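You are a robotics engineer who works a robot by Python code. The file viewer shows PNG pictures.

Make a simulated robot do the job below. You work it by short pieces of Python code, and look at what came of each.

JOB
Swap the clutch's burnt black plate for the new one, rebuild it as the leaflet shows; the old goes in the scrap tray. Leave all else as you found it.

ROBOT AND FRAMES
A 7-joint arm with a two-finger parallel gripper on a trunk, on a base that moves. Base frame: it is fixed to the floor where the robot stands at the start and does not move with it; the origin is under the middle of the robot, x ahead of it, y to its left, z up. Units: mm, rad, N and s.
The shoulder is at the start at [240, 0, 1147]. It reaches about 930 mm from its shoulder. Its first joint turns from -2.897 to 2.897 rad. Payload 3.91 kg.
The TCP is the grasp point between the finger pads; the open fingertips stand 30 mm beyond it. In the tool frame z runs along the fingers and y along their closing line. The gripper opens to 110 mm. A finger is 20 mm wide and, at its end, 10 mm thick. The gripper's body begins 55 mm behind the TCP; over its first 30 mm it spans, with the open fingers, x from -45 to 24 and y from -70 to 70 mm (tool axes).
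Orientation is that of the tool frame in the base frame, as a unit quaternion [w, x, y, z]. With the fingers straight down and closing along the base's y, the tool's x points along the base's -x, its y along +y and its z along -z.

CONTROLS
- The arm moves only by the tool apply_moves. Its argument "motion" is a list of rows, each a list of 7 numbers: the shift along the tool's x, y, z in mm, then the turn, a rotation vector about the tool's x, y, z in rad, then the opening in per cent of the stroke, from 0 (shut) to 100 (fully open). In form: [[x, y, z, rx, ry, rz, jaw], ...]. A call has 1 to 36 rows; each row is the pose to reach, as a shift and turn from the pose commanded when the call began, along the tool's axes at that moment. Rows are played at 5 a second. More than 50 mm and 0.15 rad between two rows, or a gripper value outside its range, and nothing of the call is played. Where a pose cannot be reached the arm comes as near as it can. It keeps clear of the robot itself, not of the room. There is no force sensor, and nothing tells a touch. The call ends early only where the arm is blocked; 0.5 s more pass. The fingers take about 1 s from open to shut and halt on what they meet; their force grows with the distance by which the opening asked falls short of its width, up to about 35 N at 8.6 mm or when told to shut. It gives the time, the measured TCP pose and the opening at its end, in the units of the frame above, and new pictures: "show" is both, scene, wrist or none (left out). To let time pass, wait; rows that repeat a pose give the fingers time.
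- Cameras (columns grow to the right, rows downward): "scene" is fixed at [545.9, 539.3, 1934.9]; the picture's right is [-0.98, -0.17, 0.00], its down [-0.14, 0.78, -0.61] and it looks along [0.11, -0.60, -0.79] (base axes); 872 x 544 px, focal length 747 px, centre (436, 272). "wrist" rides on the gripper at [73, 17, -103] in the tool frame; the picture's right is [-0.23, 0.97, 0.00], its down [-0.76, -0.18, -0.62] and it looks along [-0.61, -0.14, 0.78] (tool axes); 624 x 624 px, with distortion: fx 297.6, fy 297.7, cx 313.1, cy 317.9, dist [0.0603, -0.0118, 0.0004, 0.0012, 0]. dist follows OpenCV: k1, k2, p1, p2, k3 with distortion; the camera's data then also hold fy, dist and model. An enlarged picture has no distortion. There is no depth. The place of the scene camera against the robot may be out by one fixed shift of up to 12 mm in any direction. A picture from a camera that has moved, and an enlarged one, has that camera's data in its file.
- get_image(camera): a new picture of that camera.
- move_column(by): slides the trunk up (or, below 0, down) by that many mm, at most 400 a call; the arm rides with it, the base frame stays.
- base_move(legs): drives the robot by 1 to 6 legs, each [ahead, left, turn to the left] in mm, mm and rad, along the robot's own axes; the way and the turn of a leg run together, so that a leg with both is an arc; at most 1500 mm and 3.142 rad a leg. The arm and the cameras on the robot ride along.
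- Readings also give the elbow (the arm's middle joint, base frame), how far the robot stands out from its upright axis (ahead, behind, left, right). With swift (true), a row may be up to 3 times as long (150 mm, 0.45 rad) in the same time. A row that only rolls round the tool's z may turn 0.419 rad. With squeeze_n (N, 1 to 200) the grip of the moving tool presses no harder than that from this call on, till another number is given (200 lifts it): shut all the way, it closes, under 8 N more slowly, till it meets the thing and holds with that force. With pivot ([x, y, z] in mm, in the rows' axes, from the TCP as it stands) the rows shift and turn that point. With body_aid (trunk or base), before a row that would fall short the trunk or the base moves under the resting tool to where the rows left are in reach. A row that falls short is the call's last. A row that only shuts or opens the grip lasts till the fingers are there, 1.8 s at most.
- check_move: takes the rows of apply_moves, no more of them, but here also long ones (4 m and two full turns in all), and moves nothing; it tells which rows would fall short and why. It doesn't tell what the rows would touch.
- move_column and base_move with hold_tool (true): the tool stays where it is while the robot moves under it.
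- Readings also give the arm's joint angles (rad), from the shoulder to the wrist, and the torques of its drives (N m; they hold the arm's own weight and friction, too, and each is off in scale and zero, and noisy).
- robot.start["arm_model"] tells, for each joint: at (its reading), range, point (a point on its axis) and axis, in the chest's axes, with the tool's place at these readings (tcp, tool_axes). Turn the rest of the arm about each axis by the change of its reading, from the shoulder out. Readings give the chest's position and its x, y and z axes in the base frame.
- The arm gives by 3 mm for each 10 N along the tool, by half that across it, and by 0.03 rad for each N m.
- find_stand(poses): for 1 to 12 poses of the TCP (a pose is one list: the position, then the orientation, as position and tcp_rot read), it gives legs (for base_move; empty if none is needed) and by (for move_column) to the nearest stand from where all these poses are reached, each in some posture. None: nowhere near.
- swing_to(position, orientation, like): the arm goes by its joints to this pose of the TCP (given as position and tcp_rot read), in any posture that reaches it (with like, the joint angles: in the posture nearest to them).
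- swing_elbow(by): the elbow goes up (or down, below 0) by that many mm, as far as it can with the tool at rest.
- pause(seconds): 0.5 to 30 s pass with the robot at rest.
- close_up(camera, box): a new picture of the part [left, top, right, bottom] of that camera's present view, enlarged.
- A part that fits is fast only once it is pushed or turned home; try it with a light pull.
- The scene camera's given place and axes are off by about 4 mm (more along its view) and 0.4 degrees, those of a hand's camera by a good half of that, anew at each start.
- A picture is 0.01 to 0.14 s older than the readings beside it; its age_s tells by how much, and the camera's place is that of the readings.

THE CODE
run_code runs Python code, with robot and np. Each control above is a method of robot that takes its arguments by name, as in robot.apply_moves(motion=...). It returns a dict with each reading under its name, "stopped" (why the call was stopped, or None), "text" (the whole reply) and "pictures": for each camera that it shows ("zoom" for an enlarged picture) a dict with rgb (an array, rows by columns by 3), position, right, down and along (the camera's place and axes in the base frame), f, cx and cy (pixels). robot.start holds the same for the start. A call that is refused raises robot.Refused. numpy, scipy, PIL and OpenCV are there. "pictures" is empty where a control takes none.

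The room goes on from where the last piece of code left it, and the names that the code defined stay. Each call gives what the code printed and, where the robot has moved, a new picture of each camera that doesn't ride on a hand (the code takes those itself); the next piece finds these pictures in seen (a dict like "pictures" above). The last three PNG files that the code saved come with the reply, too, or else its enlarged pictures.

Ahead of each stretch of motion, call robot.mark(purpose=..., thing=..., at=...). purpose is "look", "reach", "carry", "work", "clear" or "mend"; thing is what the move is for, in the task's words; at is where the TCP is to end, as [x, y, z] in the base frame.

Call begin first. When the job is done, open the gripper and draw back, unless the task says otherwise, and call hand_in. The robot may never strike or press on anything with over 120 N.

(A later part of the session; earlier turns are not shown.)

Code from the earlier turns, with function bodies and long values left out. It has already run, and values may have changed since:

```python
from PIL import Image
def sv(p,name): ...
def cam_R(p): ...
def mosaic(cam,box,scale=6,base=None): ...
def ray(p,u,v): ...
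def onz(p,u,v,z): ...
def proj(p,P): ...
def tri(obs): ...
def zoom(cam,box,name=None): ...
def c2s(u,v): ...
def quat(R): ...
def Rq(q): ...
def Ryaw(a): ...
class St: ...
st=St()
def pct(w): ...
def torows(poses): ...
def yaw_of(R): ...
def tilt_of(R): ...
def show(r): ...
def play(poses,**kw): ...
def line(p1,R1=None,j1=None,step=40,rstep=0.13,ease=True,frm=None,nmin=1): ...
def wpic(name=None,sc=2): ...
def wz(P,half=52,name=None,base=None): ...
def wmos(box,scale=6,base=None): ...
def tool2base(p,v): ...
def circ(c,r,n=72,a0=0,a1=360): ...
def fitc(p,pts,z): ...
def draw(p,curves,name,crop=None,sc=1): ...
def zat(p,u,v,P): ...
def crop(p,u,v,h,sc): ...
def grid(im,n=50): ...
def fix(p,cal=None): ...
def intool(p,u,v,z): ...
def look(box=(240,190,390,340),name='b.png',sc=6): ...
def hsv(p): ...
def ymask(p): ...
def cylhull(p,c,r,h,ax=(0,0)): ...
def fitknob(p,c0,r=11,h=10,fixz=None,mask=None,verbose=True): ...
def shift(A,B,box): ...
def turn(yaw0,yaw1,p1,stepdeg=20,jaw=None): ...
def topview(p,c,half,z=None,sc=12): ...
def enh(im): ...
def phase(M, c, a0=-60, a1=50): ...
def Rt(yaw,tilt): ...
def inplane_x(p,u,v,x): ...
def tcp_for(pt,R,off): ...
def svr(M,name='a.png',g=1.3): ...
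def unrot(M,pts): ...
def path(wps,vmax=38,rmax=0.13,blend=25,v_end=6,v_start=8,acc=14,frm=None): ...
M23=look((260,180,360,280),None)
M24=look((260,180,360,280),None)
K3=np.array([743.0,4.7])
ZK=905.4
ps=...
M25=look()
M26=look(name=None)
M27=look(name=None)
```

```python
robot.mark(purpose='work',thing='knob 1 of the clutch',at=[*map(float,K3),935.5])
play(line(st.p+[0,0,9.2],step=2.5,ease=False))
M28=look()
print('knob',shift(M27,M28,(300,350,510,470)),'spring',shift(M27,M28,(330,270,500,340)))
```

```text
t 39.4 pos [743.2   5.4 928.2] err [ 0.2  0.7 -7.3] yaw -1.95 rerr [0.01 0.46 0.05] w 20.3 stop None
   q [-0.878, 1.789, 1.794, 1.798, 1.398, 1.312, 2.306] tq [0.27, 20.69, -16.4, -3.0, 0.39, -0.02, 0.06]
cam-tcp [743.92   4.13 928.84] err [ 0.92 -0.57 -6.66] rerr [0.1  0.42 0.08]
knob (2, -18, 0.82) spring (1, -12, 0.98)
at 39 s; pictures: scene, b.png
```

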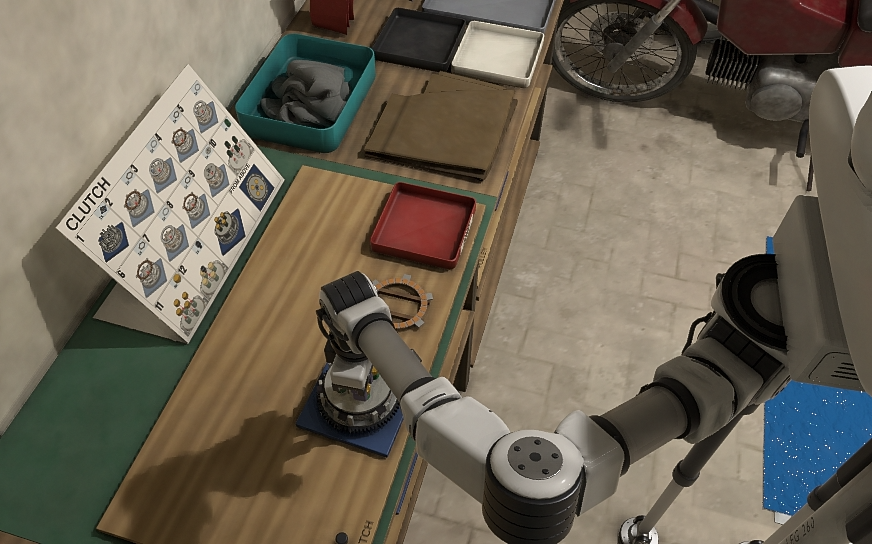

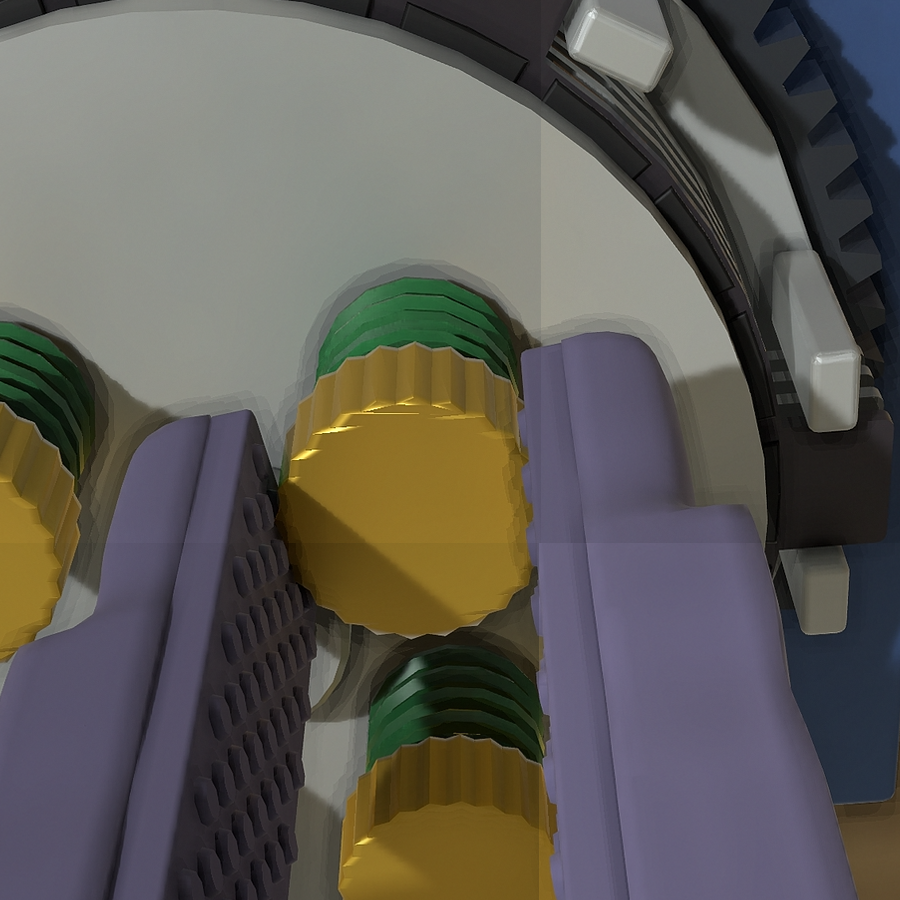

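```python
ims=[]
for M in (M26,M27,M28):
    c=fitknob(M,[*K3,904],r=10.82,h=9.8)
    print(np.round(phase(M,c,-55,15),2))
    ims.append(topview(M,c,14,sc=22))
Image.fromarray(np.vstack([np.hstack(ims),np.hstack([enh(i) for i in ims])])).save('a.png')
```

```text
knob [743.25   4.01 902.63] tool [-1.88 -0.41 24.  ] n 35 med res 1.15
[-0.47  0.17  0.31]
knob [743.88   4.43 903.  ] tool [-0.98 -0.32 23.33] n 32 med res 1.06
[-0.15  0.21  0.02]
knob [744.56   3.91 903.06] tool [-0.84 -0.24 25.77] n 31 med res 1.4
[-1.39  0.21  0.02]
at 39 s; pictures: a.png
```

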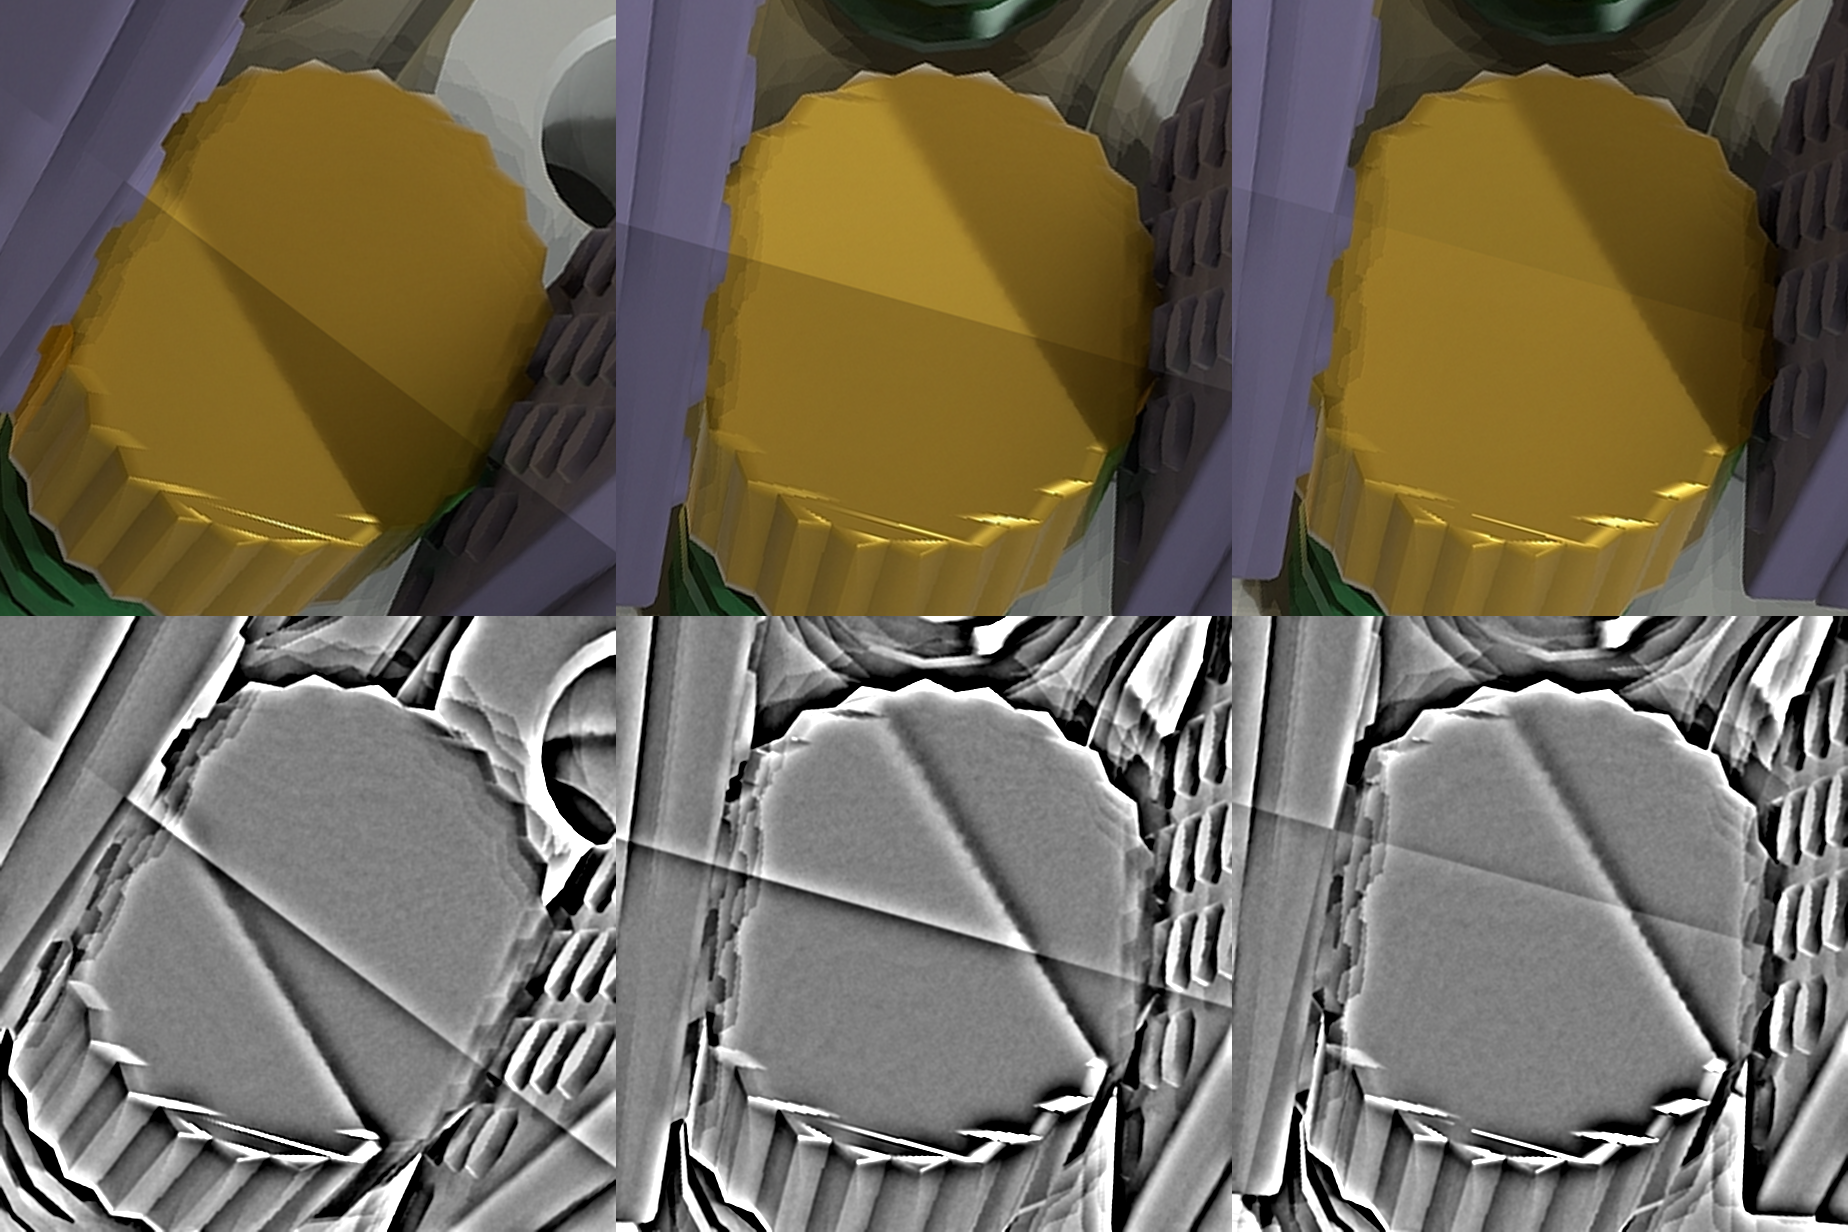

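```python
robot.mark(purpose='mend',thing='knob 1 of the clutch',at=[*map(float,K3),909])
p1=np.array([*K3,928.6])
play([(p1,st.R,0),(p1,st.R,pct(26.5))])
ps=[(p1+[0,0,-0.5],Ryaw(-20),st.jaw),(p1+[0,0,-1],Ryaw(-38),st.jaw)]
ps+=line([*K3,909],frm=ps[-1],step=7)
play(ps)
M29=look(name=None)
play([(st.p.copy(),st.R,0)])
M30=look(name=None)
Image.fromarray(np.hstack([M29['rgb'],M30['rgb']])).save('a.png')
```

```text
t 40.4 pos [743.5   5.  927.9] err [ 0.5  0.3 -0.7] yaw -1.95 rerr [ 0.11 -0.12  0.05] w 25.8 stop None
   q [-0.878, 1.789, 1.796, 1.801, 1.407, 1.306, 2.3] tq [0.43, 13.93, -8.74, -0.96, 0.09, -0.01, -0.1]
t 42.0 pos [742.1   4.2 909.4] err [-0.9 -0.5  0.4] yaw -38.07 rerr [-0.07 -0.22 -0.07] w 25.8 stop None
   q [-0.878, 1.731, 1.801, 1.796, 1.464, 1.311, 2.916] tq [0.84, 14.24, -8.93, -1.13, 0.13, -0.07, -0.09]
cam-tcp [742.76   4.28 908.75] err [-0.24 -0.42 -0.25] rerr [-0.08 -0.08  0.1 ]
t 42.7 pos [741.7   4.7 909.3] err [-1.3  0.   0.3] yaw -38.07 rerr [-0.   -0.36 -0.07] w 20.7 stop None
   q [-0.88, 1.731, 1.801, 1.799, 1.466, 1.309, 2.916] tq [0.11, 14.17, -8.72, -0.87, -0.07, 0.32, 0.0]
cam-tcp [741.52   5.12 908.03] err [-1.48  0.42 -0.97] rerr [ 0.01 -0.17  0.19]
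at 43 s; pictures: scene, a.png
```

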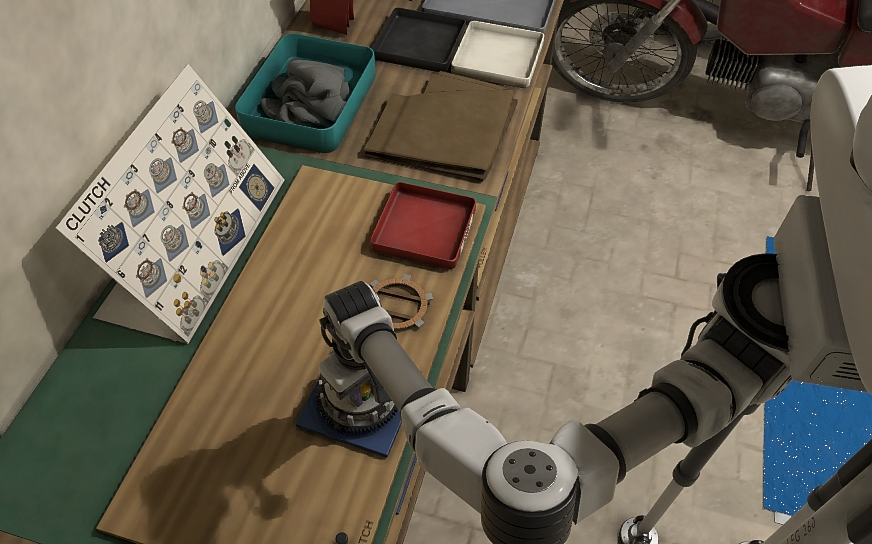

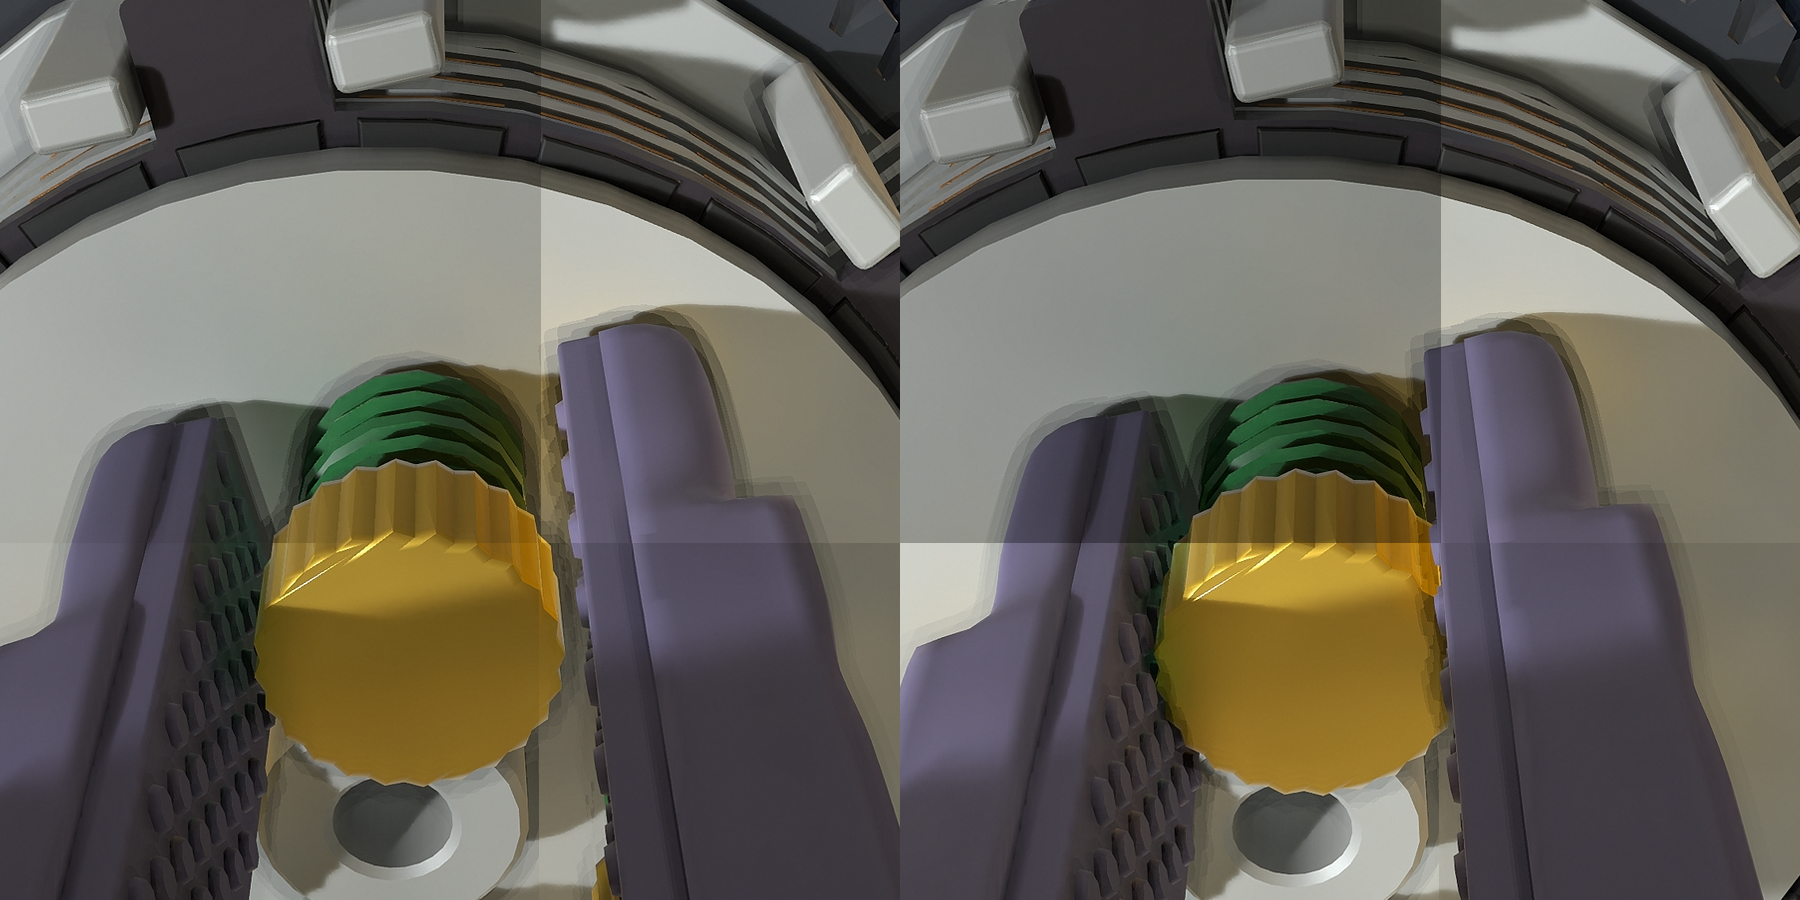

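```python
robot.mark(purpose='work',thing='knob 1 of the clutch',at=[*map(float,K3),909.3])
play(turn(-38,-27,[742.4,4.8,909.3],5.5))
M31=look(name=None)
def cmp(Ms,name='a.png'):
    ims=[]
    for M in Ms:
        c=fitknob(M,[*K3,904],r=10.82,h=9.8)
        print(np.round(phase(M,c,-65,-5),2))
        ims.append(topview(M,c,14,sc=20))
    Image.fromarray(np.hstack(ims)).save(name)
cmp([M30,M31])
```

```text
t 43.6 pos [742.8   5.  908.8] err [ 0.4  0.2 -0.5] yaw -27.07 rerr [ 0.14  0.08 -0.07] w 20.3 stop None
   q [-0.876, 1.737, 1.806, 1.794, 1.456, 1.309, 2.73] tq [0.25, 15.24, -9.96, -0.97, -0.04, 0.04, -0.06]
cam-tcp [742.16   5.24 909.53] err [-0.24  0.44  0.23] rerr [0.02 0.15 0.09]
knob [741.95   4.26 903.01] tool [-0.85 -0.42  5.02] n 36 med res 0.95
[6.13 0.04 0.4 ]
knob [743.06   4.37 904.31] tool [-1.22 -0.36  5.21] n 36 med res 0.95
[-1.91  0.23  0.27]
at 44 s; pictures: scene, a.png
```

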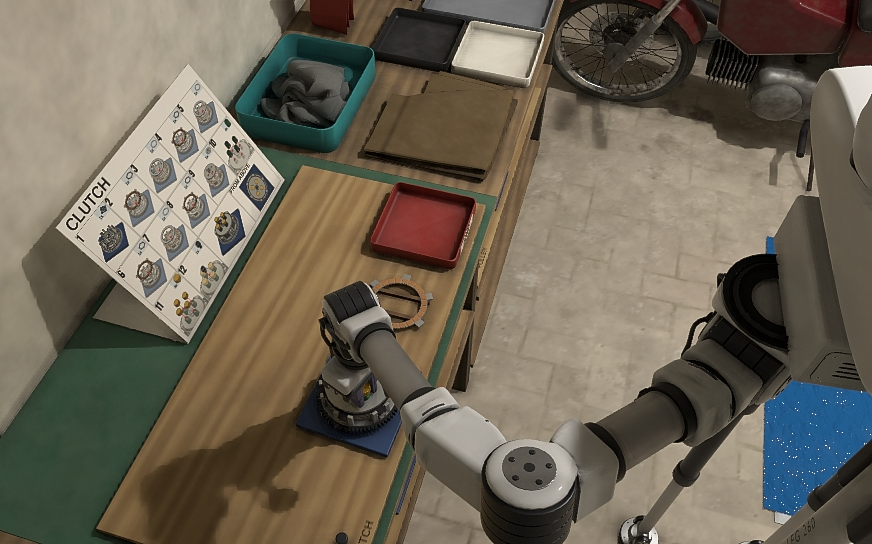

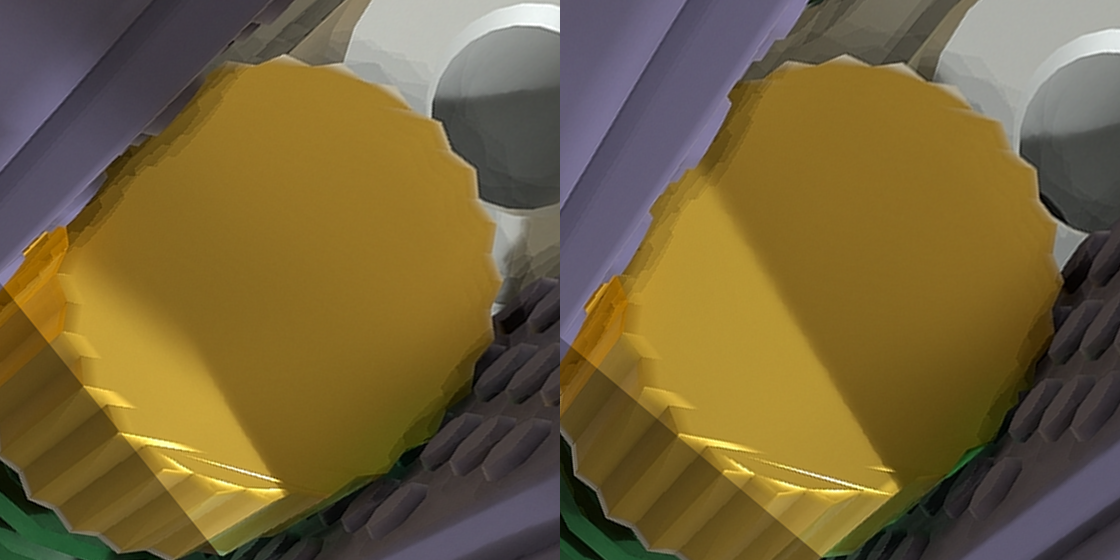

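```python
robot.mark(purpose='work',thing='knob 1 of the clutch',at=[742.4,4.8,923])
play(line([742.4,4.8,923],step=3.5,ease=False))
M32=look()
fitknob(M32,[*K3,904],r=10.82,h=9.8)
```

```text
t 44.7 pos [741.7   5.2 914.9] err [-0.7  0.4 -8.1] yaw -26.82 rerr [0.08 0.33 0.18] w 20.6 stop None
   q [-0.88, 1.749, 1.794, 1.798, 1.44, 1.319, 2.73] tq [0.03, 21.56, -17.7, -2.22, 0.25, -0.02, -0.01]
cam-tcp [742.62   3.91 914.82] err [ 0.22 -0.89 -8.18] rerr [0.03 0.35 0.24]
knob [743.63   2.9  902.83] tool [-1.42 -0.42 11.98] n 40 med res 1.04
at 45 s; pictures: scene, b.png
```

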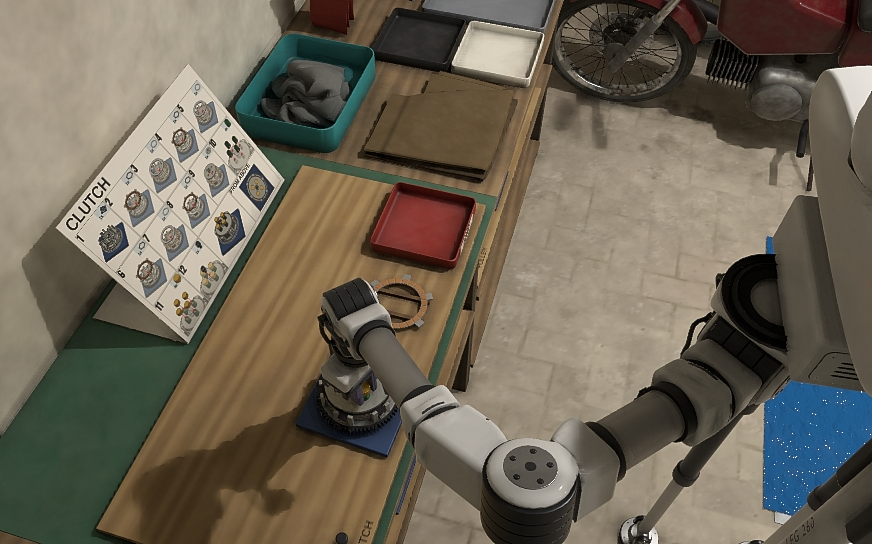

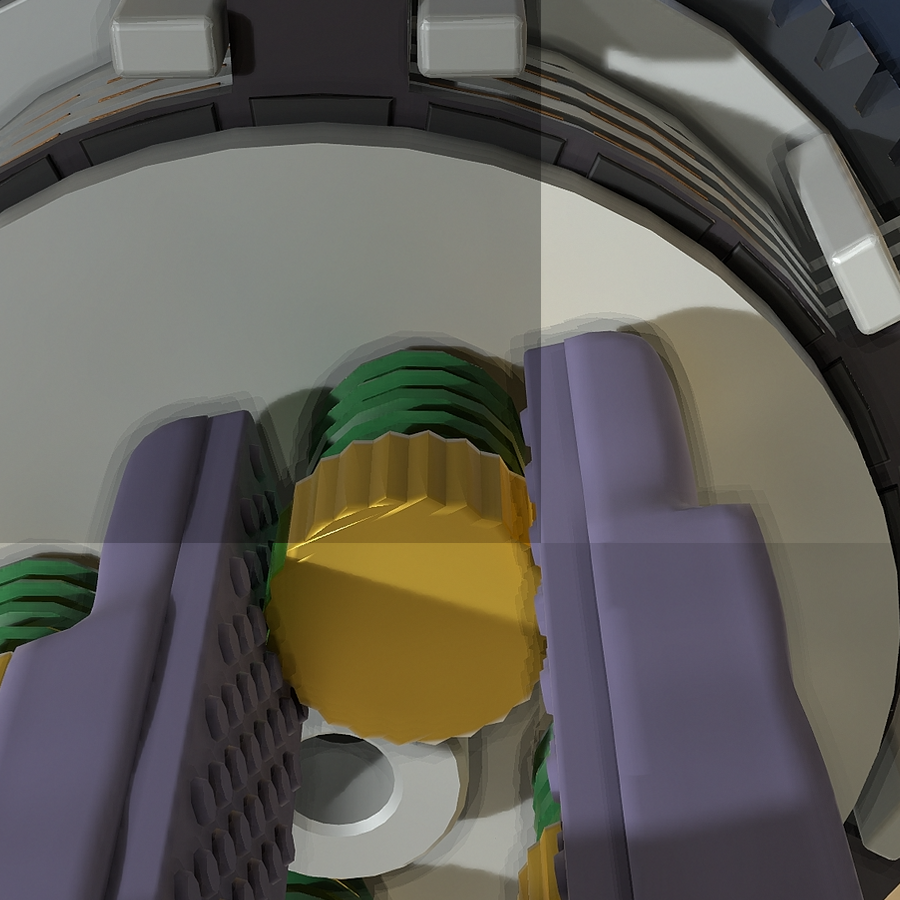

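```python
robot.mark(purpose='work',thing='knob 1 of the clutch',at=[742.4,4.8,915])
ps=line([742.4,4.8,915],nmin=2)
ps+=[(np.array([742.4,4.8,915.]),Ryaw(y),0) for y in (-30.5,-34,-37.5)]
play(ps)
M33=look(name=None)
cmp([M32,M33])
```

```text
t 46.1 pos [742.2   4.4 915.8] err [-0.2 -0.4  0.8] yaw -37.09 rerr [0.04 0.11 0.41] w 20.5 stop None
   q [-0.881, 1.738, 1.789, 1.796, 1.452, 1.321, 2.906] tq [-0.49, 14.04, -8.32, -0.83, 0.33, 0.45, 0.18]
cam-tcp [743.16   3.45 916.27] err [ 0.76 -1.35  1.27] rerr [-0.02 -0.06  0.53]
knob [743.63   2.9  902.83] tool [-1.42 -0.42 11.98] n 40 med res 1.04
[-3.24  0.13  0.33]
knob [743.17   3.08 904.01] tool [-0.23 -0.29 12.25] n 35 med res 1.14
[0.33 0.11 0.43]
at 46 s; pictures: scene, a.png
```

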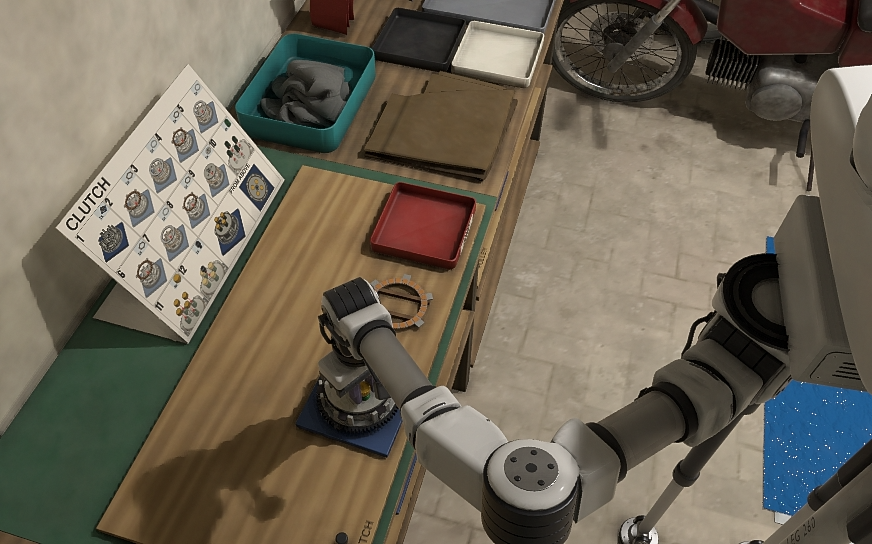

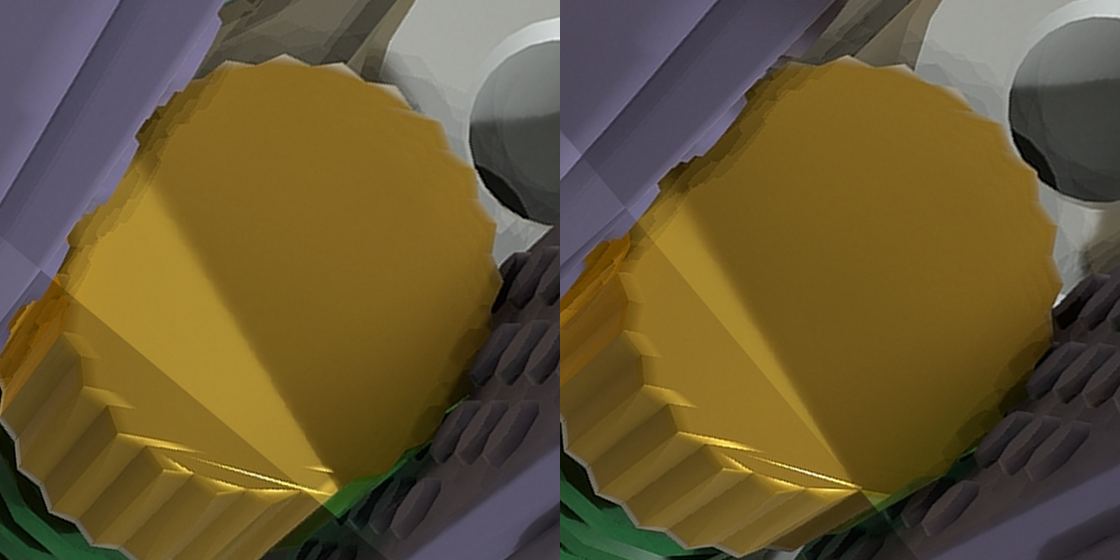

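```python
robot.mark(purpose='mend',thing='knob 1 of the clutch',at=[*map(float,K3),937])
play([(st.p.copy(),st.R,pct(26.5))])
ps=line([743.0,4.7,940],step=12)
ps+=[(np.array([743.0,4.7,940.]),st.R,pct(14))]
ps+=line([743.0,4.7,936.5],frm=ps[-1])
play(ps)
M34=look()
fitknob(M34,[*K3,904],r=10.82,h=9.8)
```

```text
t 46.9 pos [741.8   5.3 913.9] err [-0.6  0.5 -1.1] yaw -37.67 rerr [ 0.04  0.11 -0.17] w 26.5 stop None
   q [-0.883, 1.738, 1.791, 1.799, 1.454, 1.319, 2.913] tq [0.84, 14.84, -9.19, -0.78, 0.06, 0.02, -0.04]
t 48.7 pos [743.    2.4 936.9] err [ 0.  -2.3  0.4] yaw -37.67 rerr [ 0.04  0.11 -0.17] w 13.9 stop None
   q [-0.887, 1.765, 1.756, 1.799, 1.421, 1.347, 2.92] tq [0.87, 13.99, -9.19, -1.14, 0.09, -0.04, -0.06]
cam-tcp [743.51   3.49 935.88] err [ 0.51 -1.21 -0.62] rerr [-0.1   0.02  0.01]
knob [743.84   3.3  901.84] tool [-0.36  0.1  34.04] n 20 med res 0.98
at 49 s; pictures: scene, b.png
```

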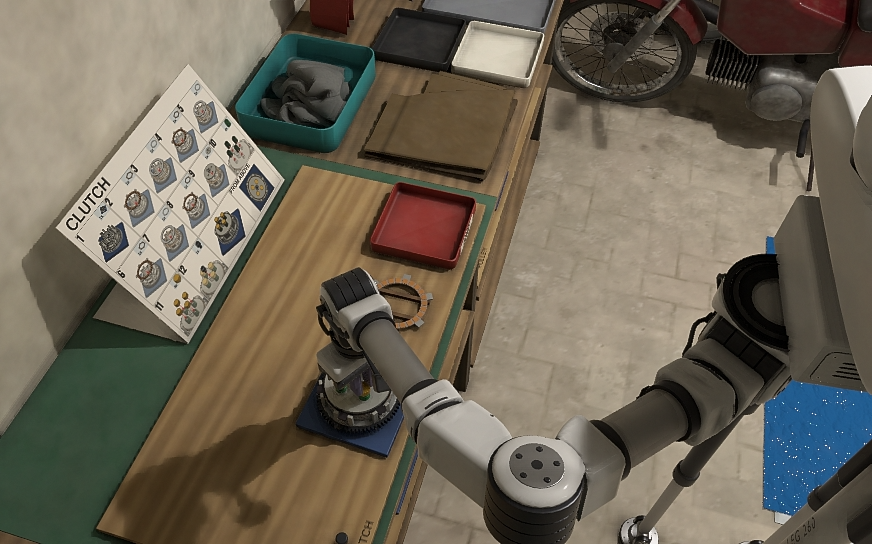

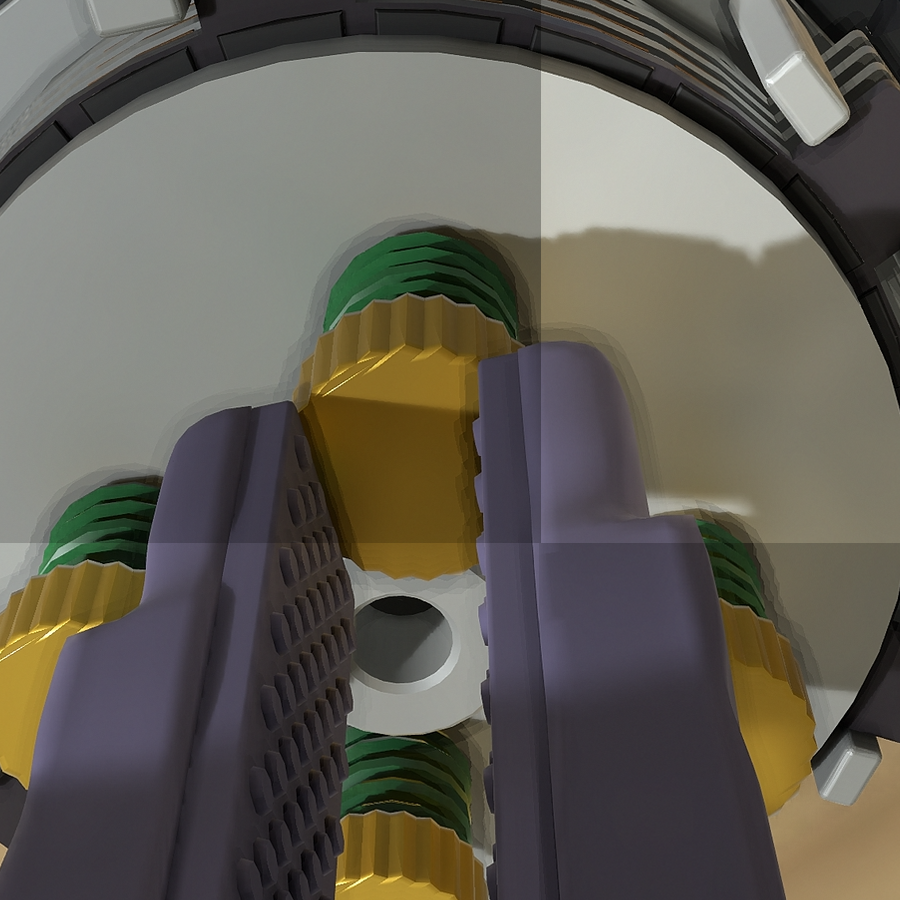

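```python
robot.mark(purpose='work',thing='knob 1 of the clutch',at=[742.6,5.2,935])
play(line([742.6,5.2,922],step=4,ease=False))
M35=look()
```

```text
t 49.7 pos [741.8   3.8 935.6] err [-0.8 -1.4 13.6] yaw -37.67 rerr [ 0.03 -0.62 -0.17] w 13.9 stop None
   q [-0.887, 1.759, 1.761, 1.801, 1.433, 1.34, 2.916] tq [0.57, 5.03, 2.6, -0.53, 0.43, -0.27, -0.07]
cam-tcp [742.53   2.35 934.11] err [-0.07 -2.85 12.11] rerr [ 0.07 -0.58 -0.03]
at 50 s; pictures: scene, b.png
```

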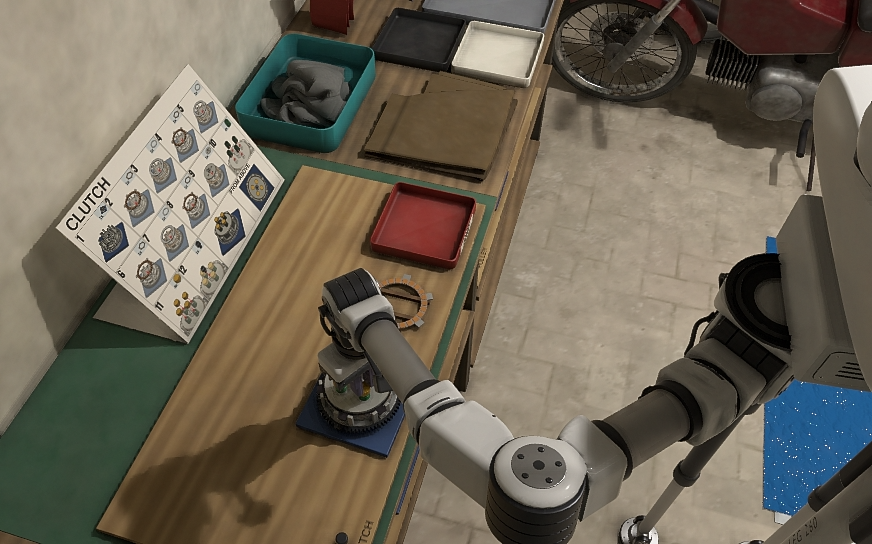

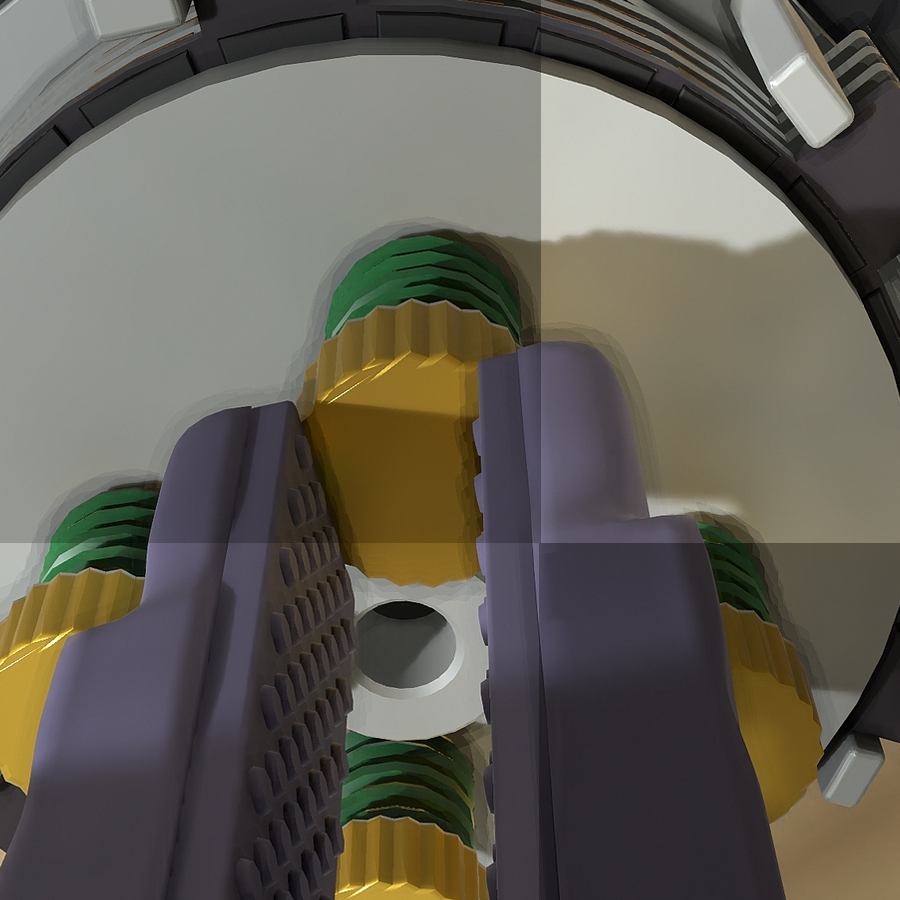

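```python
robot.mark(purpose='work',thing='knob 1 of the clutch',at=[742.6,5.2,935])
ps=line([742.6,5.4,918],nmin=1)
ps+=[(np.array([742.6,5.4,918.]),Ryaw(y),st.jaw) for y in (-33.5,-29.5,-25.5,-21.5,-17.5)]
play(ps)
M36=look()
print('knob',shift(M35,M36,(335,280,475,400)))
```

```text
t 51.4 pos [743.4   4.6 933.8] err [ 0.8 -0.8 15.8] yaw -18.06 rerr [-0.01 -0.81 -0.56] w 13.7 stop None
   q [-0.881, 1.772, 1.772, 1.796, 1.424, 1.326, 2.58] tq [-0.18, 2.63, 5.22, 1.77, -0.53, 0.51, -0.19]
cam-tcp [744.61   3.36 934.42] err [ 2.01 -2.04 16.42] rerr [ 0.03 -0.82 -0.39]
knob (-8, -16, 0.74)
at 51 s; pictures: scene, b.png
```

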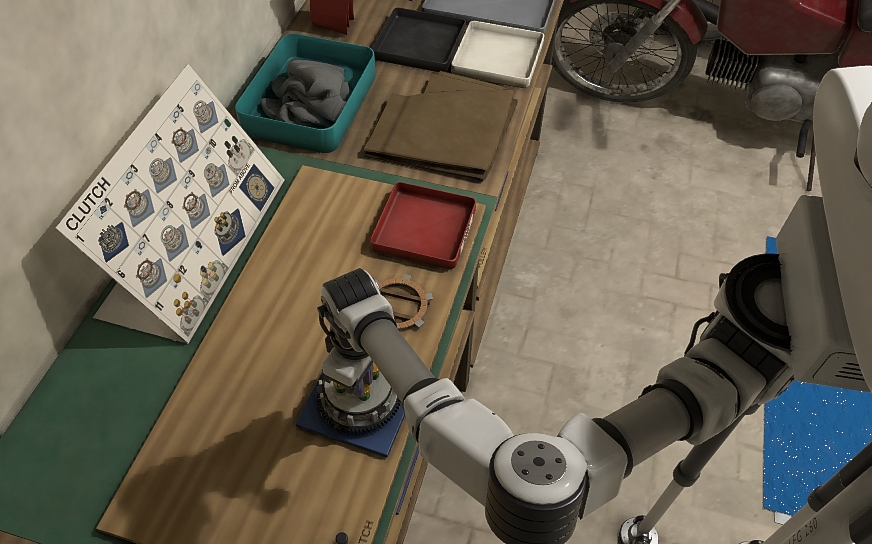

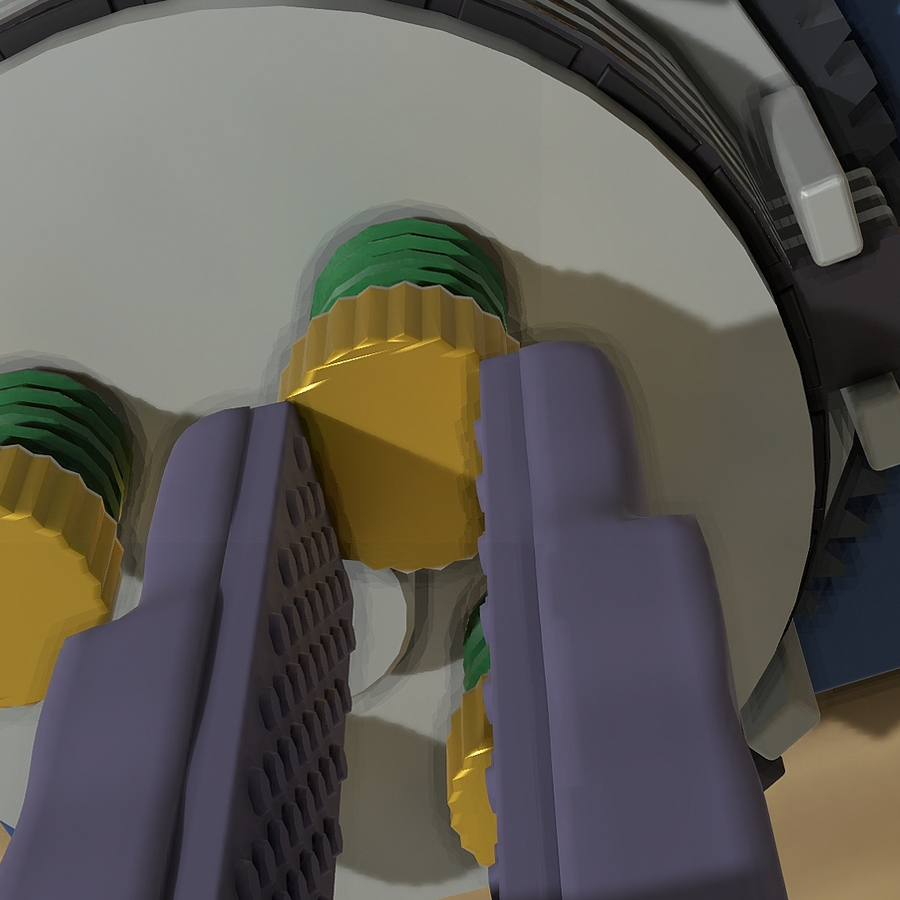

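```python
robot.mark(purpose='mend',thing='knob 1 of the clutch',at=[742.8,4.7,924])
ps=line([742.8,4.9,939],step=8,ease=False)
ps+=[(np.array([742.8,4.9,939.]),Ryaw(-36),pct(26.5))]*2
ps+=line([742.8,4.9,924],frm=ps[-1],step=8)
ps+=[(np.array([742.8,4.9,924.]),Ryaw(-36),0)]
play(ps)
M37=look(name=None)
robot.mark(purpose='work',thing='knob 1 of the clutch',at=[742.8,4.7,924])
play(turn(-36,91,[742.8,4.7,924.3],16))
M38=look()
cmp([M37,M38])
```

```text
t 54.1 pos [742.9   6.1 924.6] err [0.1 1.2 0.6] yaw -36.11 rerr [-0.14 -0.07 -0.11] w 20.6 stop None
   q [-0.888, 1.745, 1.772, 1.801, 1.442, 1.337, 2.892] tq [1.1, 14.3, -9.15, -0.61, -0.12, -0.02, -0.04]
cam-tcp [742.42   3.73 924.4 ] err [-0.38 -1.17  0.4 ] rerr [-0.11  0.01  0.  ]
t 56.1 pos [743.3   5.6 924.4] err [0.5 0.9 0.1] yaw 90.81 rerr [ 0.16  0.   -0.19] w 20.4 stop None
   q [-0.853, 1.859, 1.873, 1.799, 1.344, 1.223, 0.696] tq [0.32, 14.68, -8.77, -1.92, -0.08, -0.02, -0.15]
cam-tcp [743.11   5.14 924.33] err [0.31 0.44 0.03] rerr [ 0.16 -0.08 -0.11]
knob [743.44   2.6  902.95] tool [-1.47 -0.29 21.45] n 35 med res 0.86
[-2.08  0.16  0.43]
knob [743.22   5.69 904.45] tool [-0.49 -0.09 19.88] n 31 med res 0.78
[-5.95  0.32  0.44]
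at 56 s; pictures: scene, b.png, a.png
```

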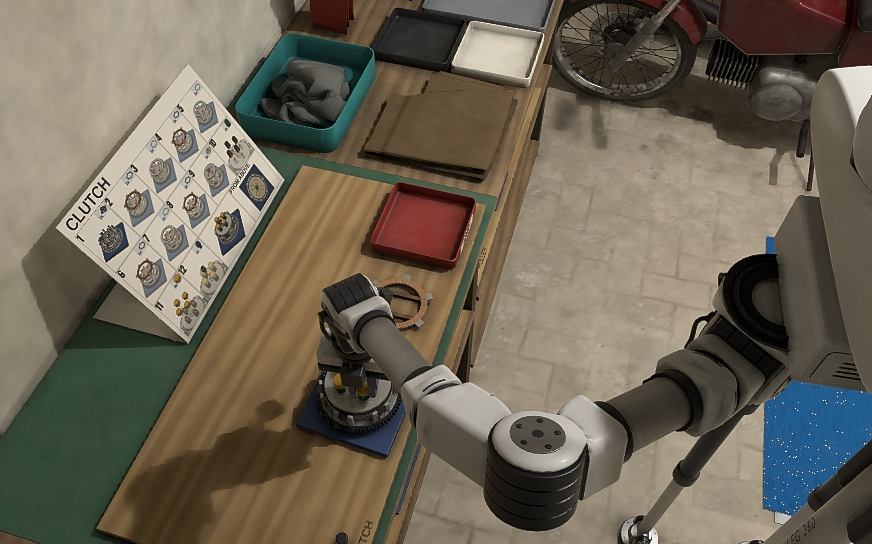

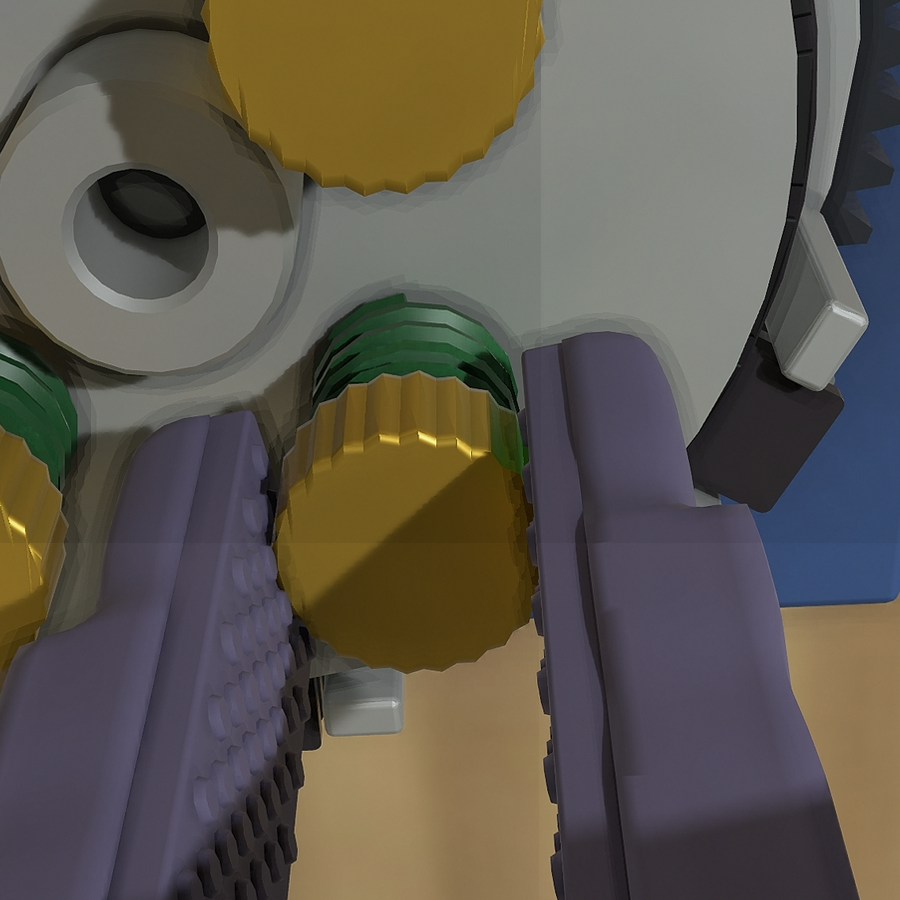

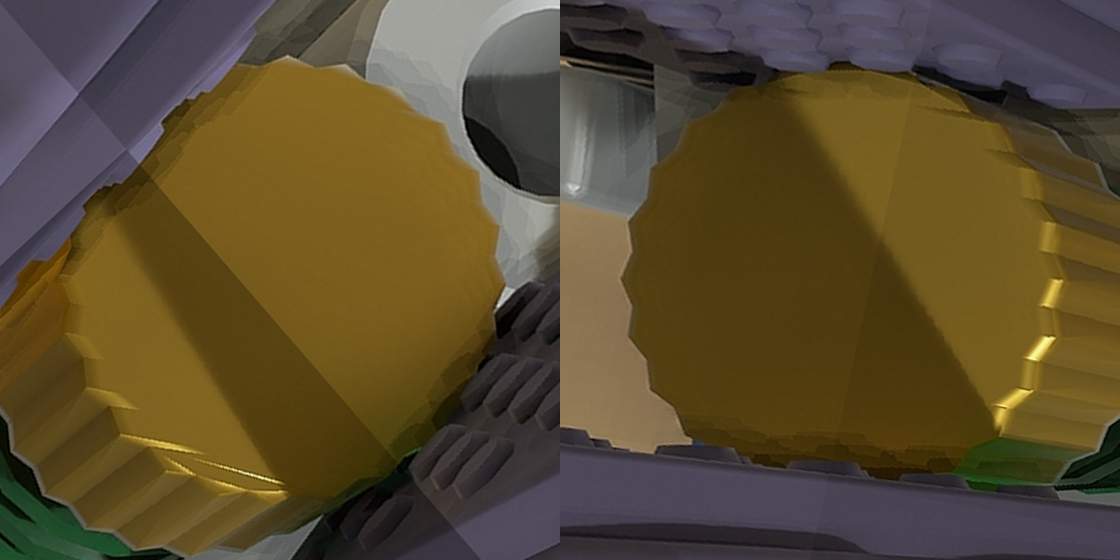

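```python
robot.mark(purpose='work',thing='knob 1 of the clutch',at=[742.8,4.7,924.5])
play(turn(91,278,[742.8,4.7,924.6],21))
M39=look()
cmp([M38,M39])
```

```text
t 58.4 pos [743.3   5.9 924.3] err [ 0.5  1.2 -0.3] yaw -82.30 rerr [-0.09  0.08 -0.3 ] w 20.0 stop None
   q [-0.838, 1.904, 1.916, 1.798, 1.299, 1.175, -2.55] tq [-0.03, 14.18, -8.25, -1.91, -0.18, 0.17, -0.24]
cam-tcp [741.27   4.74 923.63] err [-1.53  0.04 -0.97] rerr [ 0.07  0.13 -0.13]
knob [743.22   5.69 904.45] tool [-0.49 -0.09 19.88] n 31 med res 0.78
[-5.95  0.32  0.44]
knob [741.05   4.57 904.35] tool [-0.16 -0.21 19.28] n 36 med res 1.72
[3.9  0.19 0.61]
at 58 s; pictures: scene, b.png, a.png
```

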